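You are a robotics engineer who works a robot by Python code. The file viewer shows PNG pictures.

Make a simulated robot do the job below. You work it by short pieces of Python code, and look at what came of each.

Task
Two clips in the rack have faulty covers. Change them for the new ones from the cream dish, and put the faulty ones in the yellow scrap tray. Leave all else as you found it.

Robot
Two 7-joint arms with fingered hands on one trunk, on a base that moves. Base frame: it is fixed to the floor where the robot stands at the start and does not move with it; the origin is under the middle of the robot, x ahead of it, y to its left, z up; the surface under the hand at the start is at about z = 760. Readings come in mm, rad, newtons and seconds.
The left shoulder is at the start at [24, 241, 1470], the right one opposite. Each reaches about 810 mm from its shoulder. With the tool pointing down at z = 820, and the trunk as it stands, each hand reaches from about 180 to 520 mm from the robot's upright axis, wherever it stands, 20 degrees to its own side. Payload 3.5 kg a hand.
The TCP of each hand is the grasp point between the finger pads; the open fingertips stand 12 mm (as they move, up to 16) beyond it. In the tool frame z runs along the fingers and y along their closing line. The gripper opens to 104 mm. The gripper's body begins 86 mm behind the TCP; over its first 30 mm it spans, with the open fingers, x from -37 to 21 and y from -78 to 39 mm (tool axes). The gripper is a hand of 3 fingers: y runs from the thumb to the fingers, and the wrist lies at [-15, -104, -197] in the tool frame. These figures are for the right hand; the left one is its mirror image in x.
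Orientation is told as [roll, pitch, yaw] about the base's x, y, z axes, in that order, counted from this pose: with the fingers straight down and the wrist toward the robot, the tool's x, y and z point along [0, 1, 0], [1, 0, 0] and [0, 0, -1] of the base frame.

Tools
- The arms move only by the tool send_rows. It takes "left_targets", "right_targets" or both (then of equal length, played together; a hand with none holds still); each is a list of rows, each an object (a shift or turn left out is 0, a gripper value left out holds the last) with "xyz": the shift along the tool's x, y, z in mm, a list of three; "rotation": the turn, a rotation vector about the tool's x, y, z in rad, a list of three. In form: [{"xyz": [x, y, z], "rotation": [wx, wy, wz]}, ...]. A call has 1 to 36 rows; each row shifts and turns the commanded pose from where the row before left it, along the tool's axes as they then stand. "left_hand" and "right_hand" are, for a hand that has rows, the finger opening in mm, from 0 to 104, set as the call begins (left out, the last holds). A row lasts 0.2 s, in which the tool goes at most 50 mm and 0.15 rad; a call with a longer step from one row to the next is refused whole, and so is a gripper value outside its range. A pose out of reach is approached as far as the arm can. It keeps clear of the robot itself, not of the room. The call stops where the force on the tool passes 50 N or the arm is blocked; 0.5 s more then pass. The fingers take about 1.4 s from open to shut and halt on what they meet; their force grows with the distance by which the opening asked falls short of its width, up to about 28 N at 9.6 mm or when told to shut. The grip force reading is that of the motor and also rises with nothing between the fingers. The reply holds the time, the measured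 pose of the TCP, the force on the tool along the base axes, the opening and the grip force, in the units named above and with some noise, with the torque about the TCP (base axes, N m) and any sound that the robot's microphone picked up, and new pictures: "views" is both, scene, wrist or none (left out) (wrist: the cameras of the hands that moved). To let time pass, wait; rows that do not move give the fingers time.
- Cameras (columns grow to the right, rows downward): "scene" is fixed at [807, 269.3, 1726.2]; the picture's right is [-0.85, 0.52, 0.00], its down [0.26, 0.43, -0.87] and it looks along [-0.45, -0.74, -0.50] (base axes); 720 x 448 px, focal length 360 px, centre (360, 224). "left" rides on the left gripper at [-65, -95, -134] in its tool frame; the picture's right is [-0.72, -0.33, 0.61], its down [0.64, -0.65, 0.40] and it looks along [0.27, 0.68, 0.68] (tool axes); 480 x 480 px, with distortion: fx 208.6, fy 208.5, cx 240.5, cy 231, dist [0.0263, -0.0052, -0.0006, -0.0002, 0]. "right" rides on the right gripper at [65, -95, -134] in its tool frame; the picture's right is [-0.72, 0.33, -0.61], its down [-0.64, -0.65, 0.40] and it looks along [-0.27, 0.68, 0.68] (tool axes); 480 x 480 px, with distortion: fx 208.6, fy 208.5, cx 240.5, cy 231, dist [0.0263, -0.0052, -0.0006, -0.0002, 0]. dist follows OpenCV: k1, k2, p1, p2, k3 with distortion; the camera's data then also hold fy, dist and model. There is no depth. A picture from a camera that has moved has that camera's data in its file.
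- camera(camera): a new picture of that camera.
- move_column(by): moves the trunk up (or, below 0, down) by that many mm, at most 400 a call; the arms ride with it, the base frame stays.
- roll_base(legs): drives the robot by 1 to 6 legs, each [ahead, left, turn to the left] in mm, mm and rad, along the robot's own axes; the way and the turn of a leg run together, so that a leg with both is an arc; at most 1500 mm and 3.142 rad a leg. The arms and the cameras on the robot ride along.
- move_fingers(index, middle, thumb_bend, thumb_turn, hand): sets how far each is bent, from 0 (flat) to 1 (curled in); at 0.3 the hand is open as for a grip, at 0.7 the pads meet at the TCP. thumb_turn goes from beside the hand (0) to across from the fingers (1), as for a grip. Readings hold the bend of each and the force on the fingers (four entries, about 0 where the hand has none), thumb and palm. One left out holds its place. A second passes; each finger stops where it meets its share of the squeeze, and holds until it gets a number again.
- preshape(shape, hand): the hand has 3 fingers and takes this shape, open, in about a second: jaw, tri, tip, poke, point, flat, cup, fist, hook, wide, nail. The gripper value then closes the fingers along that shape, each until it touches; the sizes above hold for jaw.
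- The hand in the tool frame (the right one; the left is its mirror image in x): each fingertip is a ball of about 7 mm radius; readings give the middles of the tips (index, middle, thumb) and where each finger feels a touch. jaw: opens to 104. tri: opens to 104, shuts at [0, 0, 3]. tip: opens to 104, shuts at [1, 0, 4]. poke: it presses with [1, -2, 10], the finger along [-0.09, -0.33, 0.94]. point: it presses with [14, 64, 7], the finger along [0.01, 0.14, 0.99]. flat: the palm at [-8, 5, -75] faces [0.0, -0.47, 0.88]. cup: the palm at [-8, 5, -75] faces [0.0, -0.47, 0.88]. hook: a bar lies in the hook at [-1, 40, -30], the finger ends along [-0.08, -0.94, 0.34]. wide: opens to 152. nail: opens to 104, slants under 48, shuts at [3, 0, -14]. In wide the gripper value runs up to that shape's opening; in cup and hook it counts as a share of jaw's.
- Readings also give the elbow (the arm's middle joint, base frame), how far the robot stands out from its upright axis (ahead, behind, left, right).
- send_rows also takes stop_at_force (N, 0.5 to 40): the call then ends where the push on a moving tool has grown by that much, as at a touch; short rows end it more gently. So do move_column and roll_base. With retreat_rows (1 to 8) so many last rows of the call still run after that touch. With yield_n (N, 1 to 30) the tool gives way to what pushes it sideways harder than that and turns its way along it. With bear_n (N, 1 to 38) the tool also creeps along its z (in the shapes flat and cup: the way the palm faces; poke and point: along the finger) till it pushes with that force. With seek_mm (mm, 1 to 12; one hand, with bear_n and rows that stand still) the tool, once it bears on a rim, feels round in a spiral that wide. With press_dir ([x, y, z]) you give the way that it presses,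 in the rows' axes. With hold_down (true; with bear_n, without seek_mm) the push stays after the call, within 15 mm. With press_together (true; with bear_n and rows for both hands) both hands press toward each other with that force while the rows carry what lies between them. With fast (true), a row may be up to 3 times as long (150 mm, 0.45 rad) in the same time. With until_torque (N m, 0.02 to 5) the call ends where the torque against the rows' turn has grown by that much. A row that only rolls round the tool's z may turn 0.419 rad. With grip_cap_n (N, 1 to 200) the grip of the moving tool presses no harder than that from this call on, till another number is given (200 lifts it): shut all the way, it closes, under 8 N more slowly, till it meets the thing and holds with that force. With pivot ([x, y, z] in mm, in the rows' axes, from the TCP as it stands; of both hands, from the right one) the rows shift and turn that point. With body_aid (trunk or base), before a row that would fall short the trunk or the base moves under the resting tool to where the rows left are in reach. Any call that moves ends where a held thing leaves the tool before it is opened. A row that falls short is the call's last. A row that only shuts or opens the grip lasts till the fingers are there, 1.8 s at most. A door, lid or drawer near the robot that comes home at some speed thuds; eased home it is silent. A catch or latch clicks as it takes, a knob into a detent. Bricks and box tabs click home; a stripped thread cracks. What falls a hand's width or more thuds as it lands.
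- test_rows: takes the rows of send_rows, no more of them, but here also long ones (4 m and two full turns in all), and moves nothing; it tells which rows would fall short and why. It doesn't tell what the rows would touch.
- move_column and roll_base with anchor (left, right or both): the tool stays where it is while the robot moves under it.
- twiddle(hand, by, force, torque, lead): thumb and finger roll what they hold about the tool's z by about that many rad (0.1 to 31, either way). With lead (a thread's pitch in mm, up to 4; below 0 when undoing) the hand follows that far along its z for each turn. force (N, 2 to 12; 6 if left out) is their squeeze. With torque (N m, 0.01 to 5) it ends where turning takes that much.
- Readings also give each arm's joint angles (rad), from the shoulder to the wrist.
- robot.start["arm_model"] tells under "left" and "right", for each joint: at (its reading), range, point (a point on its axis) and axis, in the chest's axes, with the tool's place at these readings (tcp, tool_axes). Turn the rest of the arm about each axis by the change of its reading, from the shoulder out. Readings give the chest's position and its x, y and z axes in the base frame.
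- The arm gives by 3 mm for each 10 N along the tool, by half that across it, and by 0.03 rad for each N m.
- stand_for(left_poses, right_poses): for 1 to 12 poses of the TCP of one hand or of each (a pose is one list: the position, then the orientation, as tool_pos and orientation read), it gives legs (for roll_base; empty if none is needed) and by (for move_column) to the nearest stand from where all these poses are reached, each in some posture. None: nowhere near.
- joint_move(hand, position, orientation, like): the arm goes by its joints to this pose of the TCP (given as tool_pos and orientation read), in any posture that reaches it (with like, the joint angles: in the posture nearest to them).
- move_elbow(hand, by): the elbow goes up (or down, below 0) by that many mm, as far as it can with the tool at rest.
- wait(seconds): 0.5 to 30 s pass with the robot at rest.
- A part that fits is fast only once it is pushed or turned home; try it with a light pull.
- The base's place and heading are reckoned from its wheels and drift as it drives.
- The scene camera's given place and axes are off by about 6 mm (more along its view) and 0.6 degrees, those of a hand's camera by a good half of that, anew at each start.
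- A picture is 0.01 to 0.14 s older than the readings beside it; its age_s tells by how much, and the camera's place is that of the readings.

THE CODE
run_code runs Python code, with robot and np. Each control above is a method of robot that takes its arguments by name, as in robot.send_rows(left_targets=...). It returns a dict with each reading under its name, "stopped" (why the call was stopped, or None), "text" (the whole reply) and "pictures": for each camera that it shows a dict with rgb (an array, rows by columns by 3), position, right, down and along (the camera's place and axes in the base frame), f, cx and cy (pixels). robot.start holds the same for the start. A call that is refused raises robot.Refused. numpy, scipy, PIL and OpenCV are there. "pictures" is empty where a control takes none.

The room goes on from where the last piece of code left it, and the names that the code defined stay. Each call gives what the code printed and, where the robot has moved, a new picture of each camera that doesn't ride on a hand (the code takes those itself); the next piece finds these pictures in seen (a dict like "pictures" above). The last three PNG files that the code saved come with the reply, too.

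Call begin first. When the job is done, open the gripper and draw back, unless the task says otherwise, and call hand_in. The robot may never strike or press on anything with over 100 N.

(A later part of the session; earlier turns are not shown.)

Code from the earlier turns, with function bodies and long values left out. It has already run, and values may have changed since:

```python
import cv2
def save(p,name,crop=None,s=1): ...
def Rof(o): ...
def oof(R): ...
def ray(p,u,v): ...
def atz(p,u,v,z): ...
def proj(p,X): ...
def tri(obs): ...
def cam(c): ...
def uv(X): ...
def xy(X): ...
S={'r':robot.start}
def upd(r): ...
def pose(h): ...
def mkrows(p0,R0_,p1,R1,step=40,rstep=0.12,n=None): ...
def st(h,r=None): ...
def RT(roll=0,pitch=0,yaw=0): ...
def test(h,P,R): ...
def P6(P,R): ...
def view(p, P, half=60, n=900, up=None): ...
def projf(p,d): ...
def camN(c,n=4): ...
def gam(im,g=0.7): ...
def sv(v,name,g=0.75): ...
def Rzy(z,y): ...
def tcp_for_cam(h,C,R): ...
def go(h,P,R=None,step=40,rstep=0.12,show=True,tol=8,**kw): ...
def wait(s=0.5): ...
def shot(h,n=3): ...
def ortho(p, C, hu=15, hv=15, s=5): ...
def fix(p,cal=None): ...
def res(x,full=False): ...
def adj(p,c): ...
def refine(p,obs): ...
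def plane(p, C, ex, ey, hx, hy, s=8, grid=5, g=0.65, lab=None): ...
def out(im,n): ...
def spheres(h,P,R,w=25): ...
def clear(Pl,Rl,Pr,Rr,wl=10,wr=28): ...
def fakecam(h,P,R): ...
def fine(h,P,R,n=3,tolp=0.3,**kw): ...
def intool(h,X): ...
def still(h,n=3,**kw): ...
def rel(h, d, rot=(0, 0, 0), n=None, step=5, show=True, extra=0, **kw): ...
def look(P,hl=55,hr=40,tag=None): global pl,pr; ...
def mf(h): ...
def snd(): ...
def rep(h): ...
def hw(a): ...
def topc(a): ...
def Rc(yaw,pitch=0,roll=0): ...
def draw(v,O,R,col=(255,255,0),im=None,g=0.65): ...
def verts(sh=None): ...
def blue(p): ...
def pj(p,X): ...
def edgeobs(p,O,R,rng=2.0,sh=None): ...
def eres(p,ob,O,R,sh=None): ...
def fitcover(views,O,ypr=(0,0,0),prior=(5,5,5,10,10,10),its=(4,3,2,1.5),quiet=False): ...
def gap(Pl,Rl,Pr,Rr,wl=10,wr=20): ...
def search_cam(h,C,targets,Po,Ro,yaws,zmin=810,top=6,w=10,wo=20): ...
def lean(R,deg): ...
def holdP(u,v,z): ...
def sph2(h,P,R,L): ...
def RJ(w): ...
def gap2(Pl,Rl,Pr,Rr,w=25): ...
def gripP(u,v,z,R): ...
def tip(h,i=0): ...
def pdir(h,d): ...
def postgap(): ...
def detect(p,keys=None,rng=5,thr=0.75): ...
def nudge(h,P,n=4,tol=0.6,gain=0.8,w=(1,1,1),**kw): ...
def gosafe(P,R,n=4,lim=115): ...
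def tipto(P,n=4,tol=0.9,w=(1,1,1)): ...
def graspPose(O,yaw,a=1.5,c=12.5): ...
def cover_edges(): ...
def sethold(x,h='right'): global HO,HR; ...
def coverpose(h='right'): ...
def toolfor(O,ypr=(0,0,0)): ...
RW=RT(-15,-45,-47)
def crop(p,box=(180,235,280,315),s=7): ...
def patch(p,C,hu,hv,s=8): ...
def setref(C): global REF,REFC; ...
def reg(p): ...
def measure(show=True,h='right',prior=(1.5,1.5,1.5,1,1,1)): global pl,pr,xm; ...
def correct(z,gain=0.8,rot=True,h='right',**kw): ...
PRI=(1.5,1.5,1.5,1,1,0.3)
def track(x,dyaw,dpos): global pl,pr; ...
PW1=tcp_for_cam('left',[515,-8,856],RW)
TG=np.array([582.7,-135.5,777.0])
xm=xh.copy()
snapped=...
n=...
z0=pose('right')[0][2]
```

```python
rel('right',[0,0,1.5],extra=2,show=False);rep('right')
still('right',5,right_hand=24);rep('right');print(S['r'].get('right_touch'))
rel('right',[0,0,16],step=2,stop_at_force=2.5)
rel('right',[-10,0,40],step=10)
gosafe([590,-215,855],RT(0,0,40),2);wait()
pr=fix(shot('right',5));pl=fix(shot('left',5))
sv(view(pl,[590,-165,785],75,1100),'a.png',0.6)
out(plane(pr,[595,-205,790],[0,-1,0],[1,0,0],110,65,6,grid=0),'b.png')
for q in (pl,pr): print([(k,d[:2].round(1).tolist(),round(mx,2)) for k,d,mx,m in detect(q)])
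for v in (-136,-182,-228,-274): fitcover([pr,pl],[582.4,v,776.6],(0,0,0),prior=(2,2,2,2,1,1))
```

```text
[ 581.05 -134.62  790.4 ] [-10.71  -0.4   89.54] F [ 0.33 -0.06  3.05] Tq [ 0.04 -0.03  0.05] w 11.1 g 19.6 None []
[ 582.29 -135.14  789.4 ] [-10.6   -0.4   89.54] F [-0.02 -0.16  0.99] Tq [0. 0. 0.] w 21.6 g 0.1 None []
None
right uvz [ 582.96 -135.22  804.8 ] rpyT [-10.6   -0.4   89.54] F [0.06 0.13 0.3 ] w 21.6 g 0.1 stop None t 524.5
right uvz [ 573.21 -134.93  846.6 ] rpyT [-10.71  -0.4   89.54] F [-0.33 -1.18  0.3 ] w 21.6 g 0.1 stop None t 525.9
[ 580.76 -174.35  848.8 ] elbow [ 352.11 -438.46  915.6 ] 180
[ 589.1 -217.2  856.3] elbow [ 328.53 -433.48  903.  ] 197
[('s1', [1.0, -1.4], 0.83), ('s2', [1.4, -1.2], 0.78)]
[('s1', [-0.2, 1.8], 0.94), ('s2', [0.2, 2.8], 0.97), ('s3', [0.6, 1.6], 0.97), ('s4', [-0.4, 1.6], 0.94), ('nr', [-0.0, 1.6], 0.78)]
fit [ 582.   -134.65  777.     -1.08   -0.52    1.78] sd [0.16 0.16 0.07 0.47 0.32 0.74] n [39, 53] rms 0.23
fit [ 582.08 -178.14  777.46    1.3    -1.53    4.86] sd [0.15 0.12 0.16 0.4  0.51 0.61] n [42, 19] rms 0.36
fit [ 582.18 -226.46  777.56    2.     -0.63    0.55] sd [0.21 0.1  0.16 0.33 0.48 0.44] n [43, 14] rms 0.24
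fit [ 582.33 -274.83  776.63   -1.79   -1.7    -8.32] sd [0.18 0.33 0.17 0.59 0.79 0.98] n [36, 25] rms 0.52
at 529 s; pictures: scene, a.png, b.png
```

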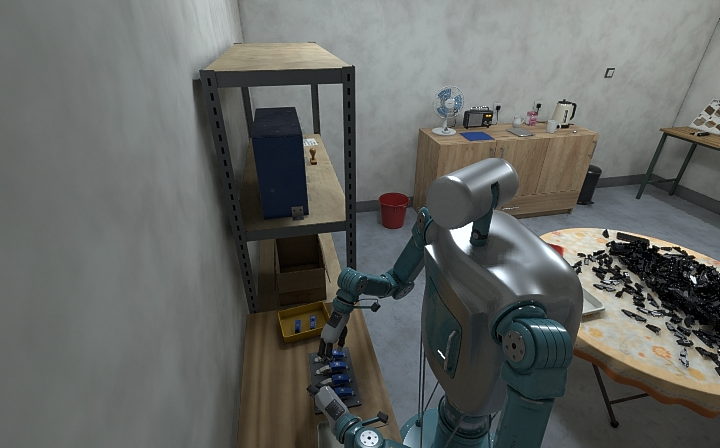

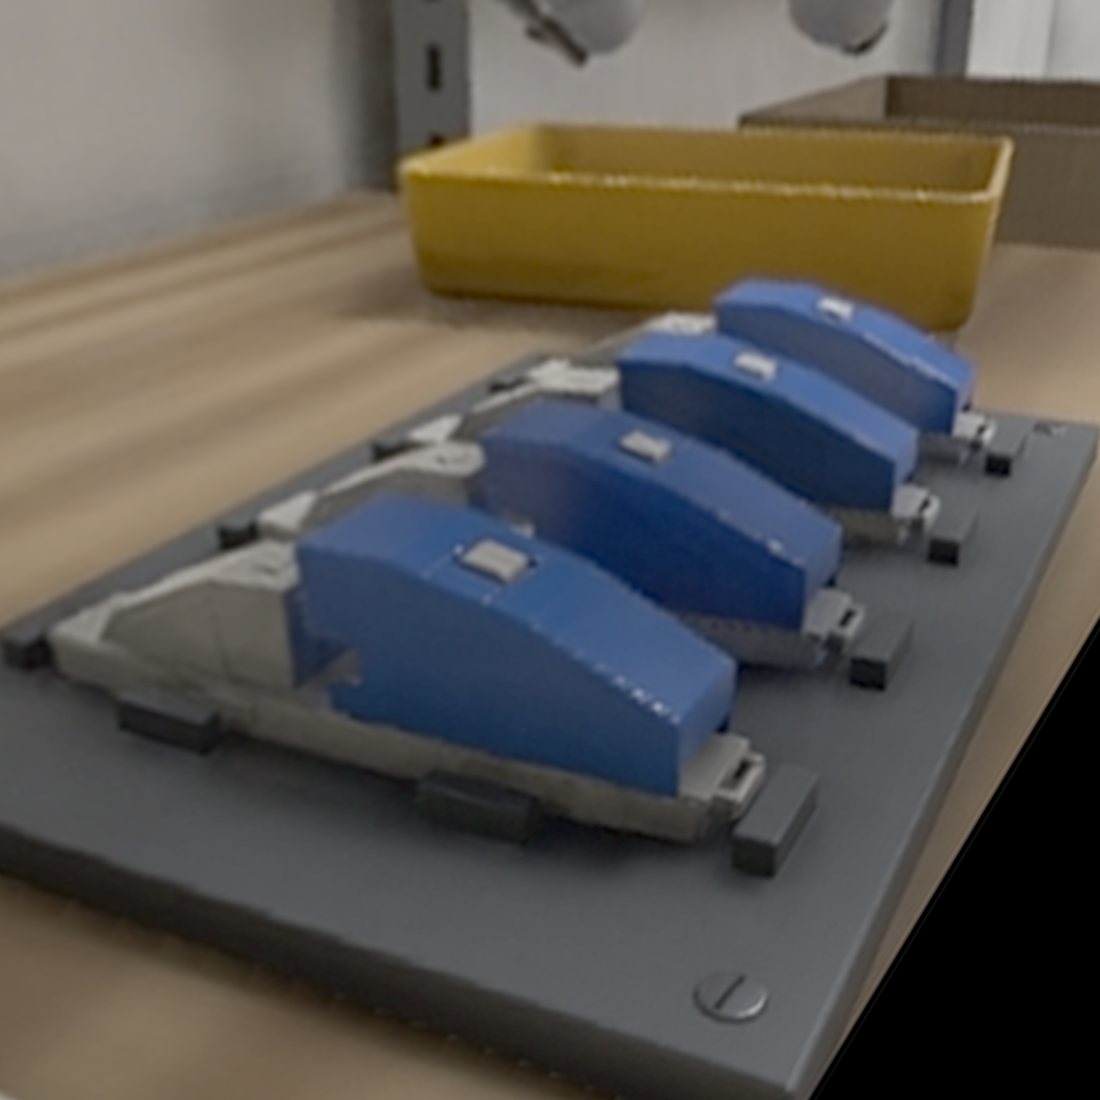

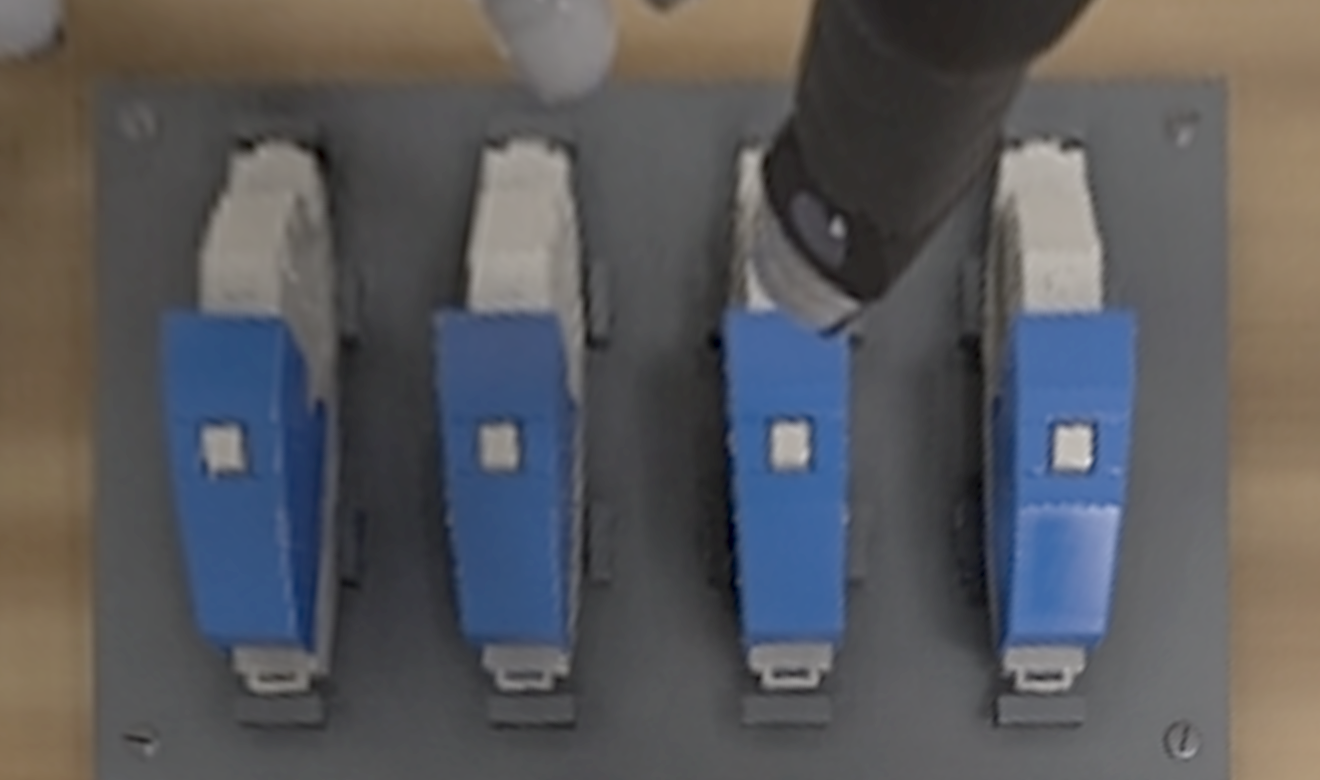

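```python
go('left',PW1+[0,80,50],RW)
go('left',[590,110,900],RT(0,-25,-30))
gosafe([580,-250,900],RT(0,-20,15),2)
still('left',7,left_hand=104);still('right',7,right_hand=104)
r=upd(robot.move_column(by=120));print(r['stopped'],postgap())
r=upd(robot.roll_base(legs=[[-130,0,0]]));print(r['stopped'],postgap());st('left');st('right')
s=cam('scene');save(s,'a.png',(240,280,420,448),5)
pr=fix(shot('right'));pl=fix(shot('left'))
out(np.hstack([cv2.resize(gam(q['rgb'],0.8),(800,800),interpolation=cv2.INTER_CUBIC) for q in (pl,pr)]),'b.png')
```

```text
left uvz [651.91 -33.52 868.3 ] rpyT [-15.47 -44.98 -46.7 ] F [-0.58  0.75 -0.2 ] w 8.9 g 0.1 stop None t 530.4
left uvz [590.09 110.97 900.1 ] rpyT [ -0.29 -25.21 -29.92] F [-0.14  0.69 -1.4 ] w 9.0 g 0.1 stop None t 532.1
[ 585.7  -233.22  877.8 ] elbow [ 280.34 -438.06  896.6 ] 220
[ 582.12 -245.71  894.3 ] elbow [ 240.48 -426.8   891.6 ] 246
None 248
None 313
left uvz [ 460.9   112.24 1020.9 ] rpyT [  0.17 -25.04 -30.15] F [-0.91 -0.74 -0.4 ] w 96.5 g 0.1 stop None t 547.4
right uvz [ 453.64 -244.3  1015.3 ] rpyT [ -0.4  -17.53  18.27] F [ 0.09  0.35 -0.6 ] w 101.6 g 0.0 stop None t 547.4
at 551 s; pictures: scene, a.png, b.png
```

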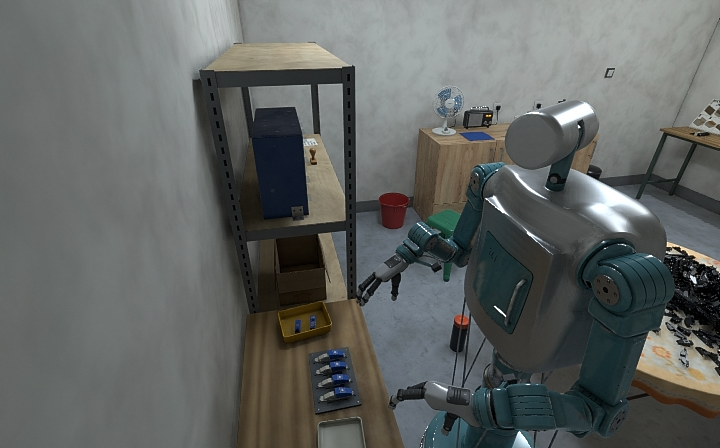

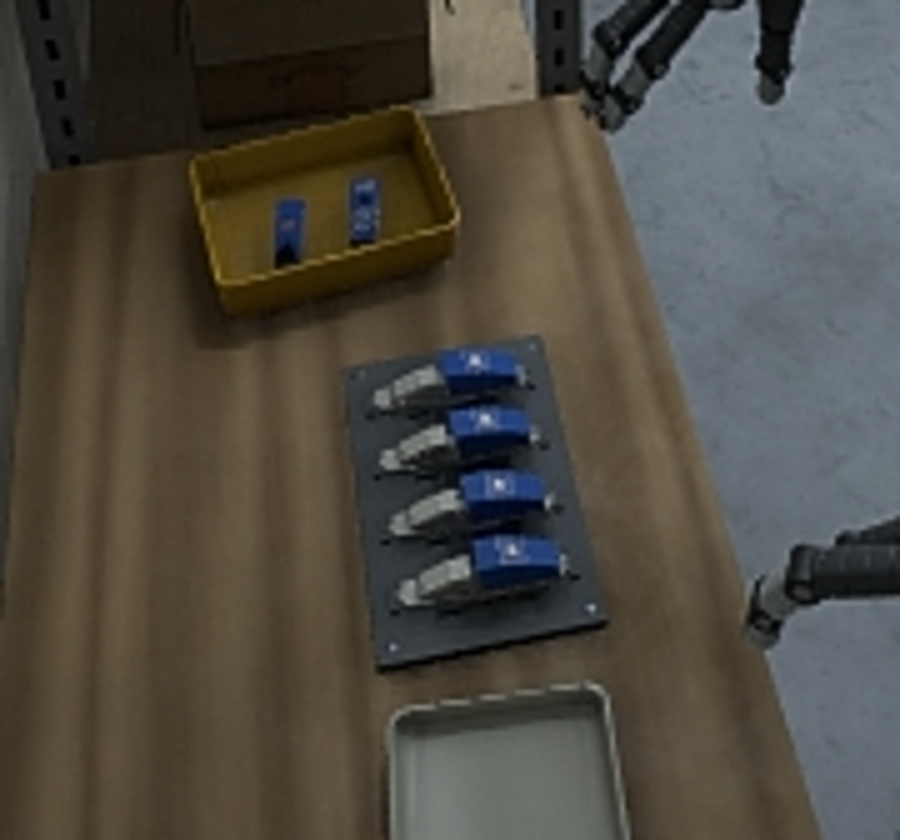

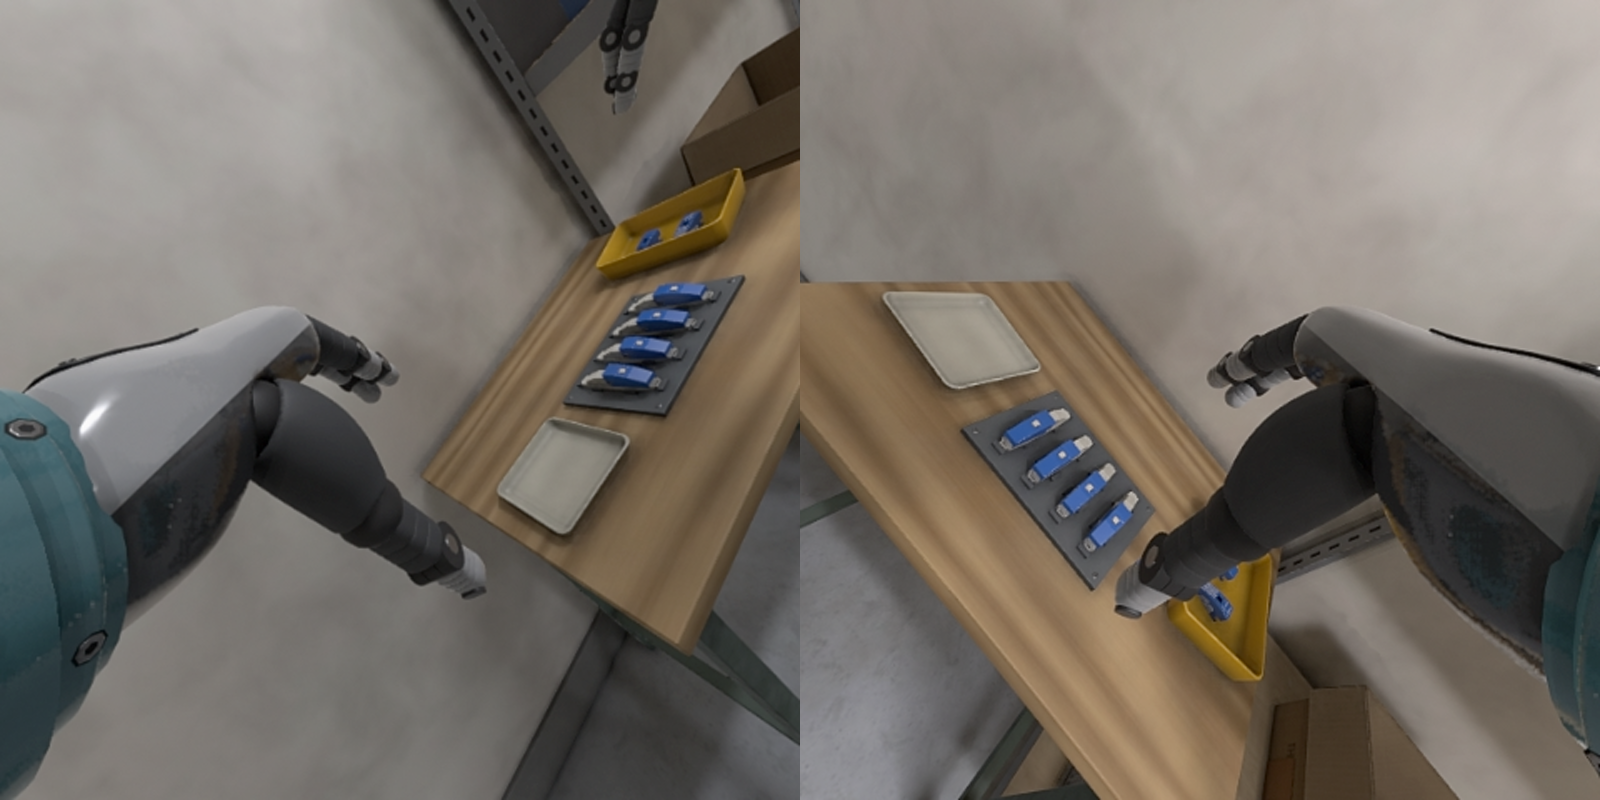

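Request:
hand_in()

```text
Handed in.
```

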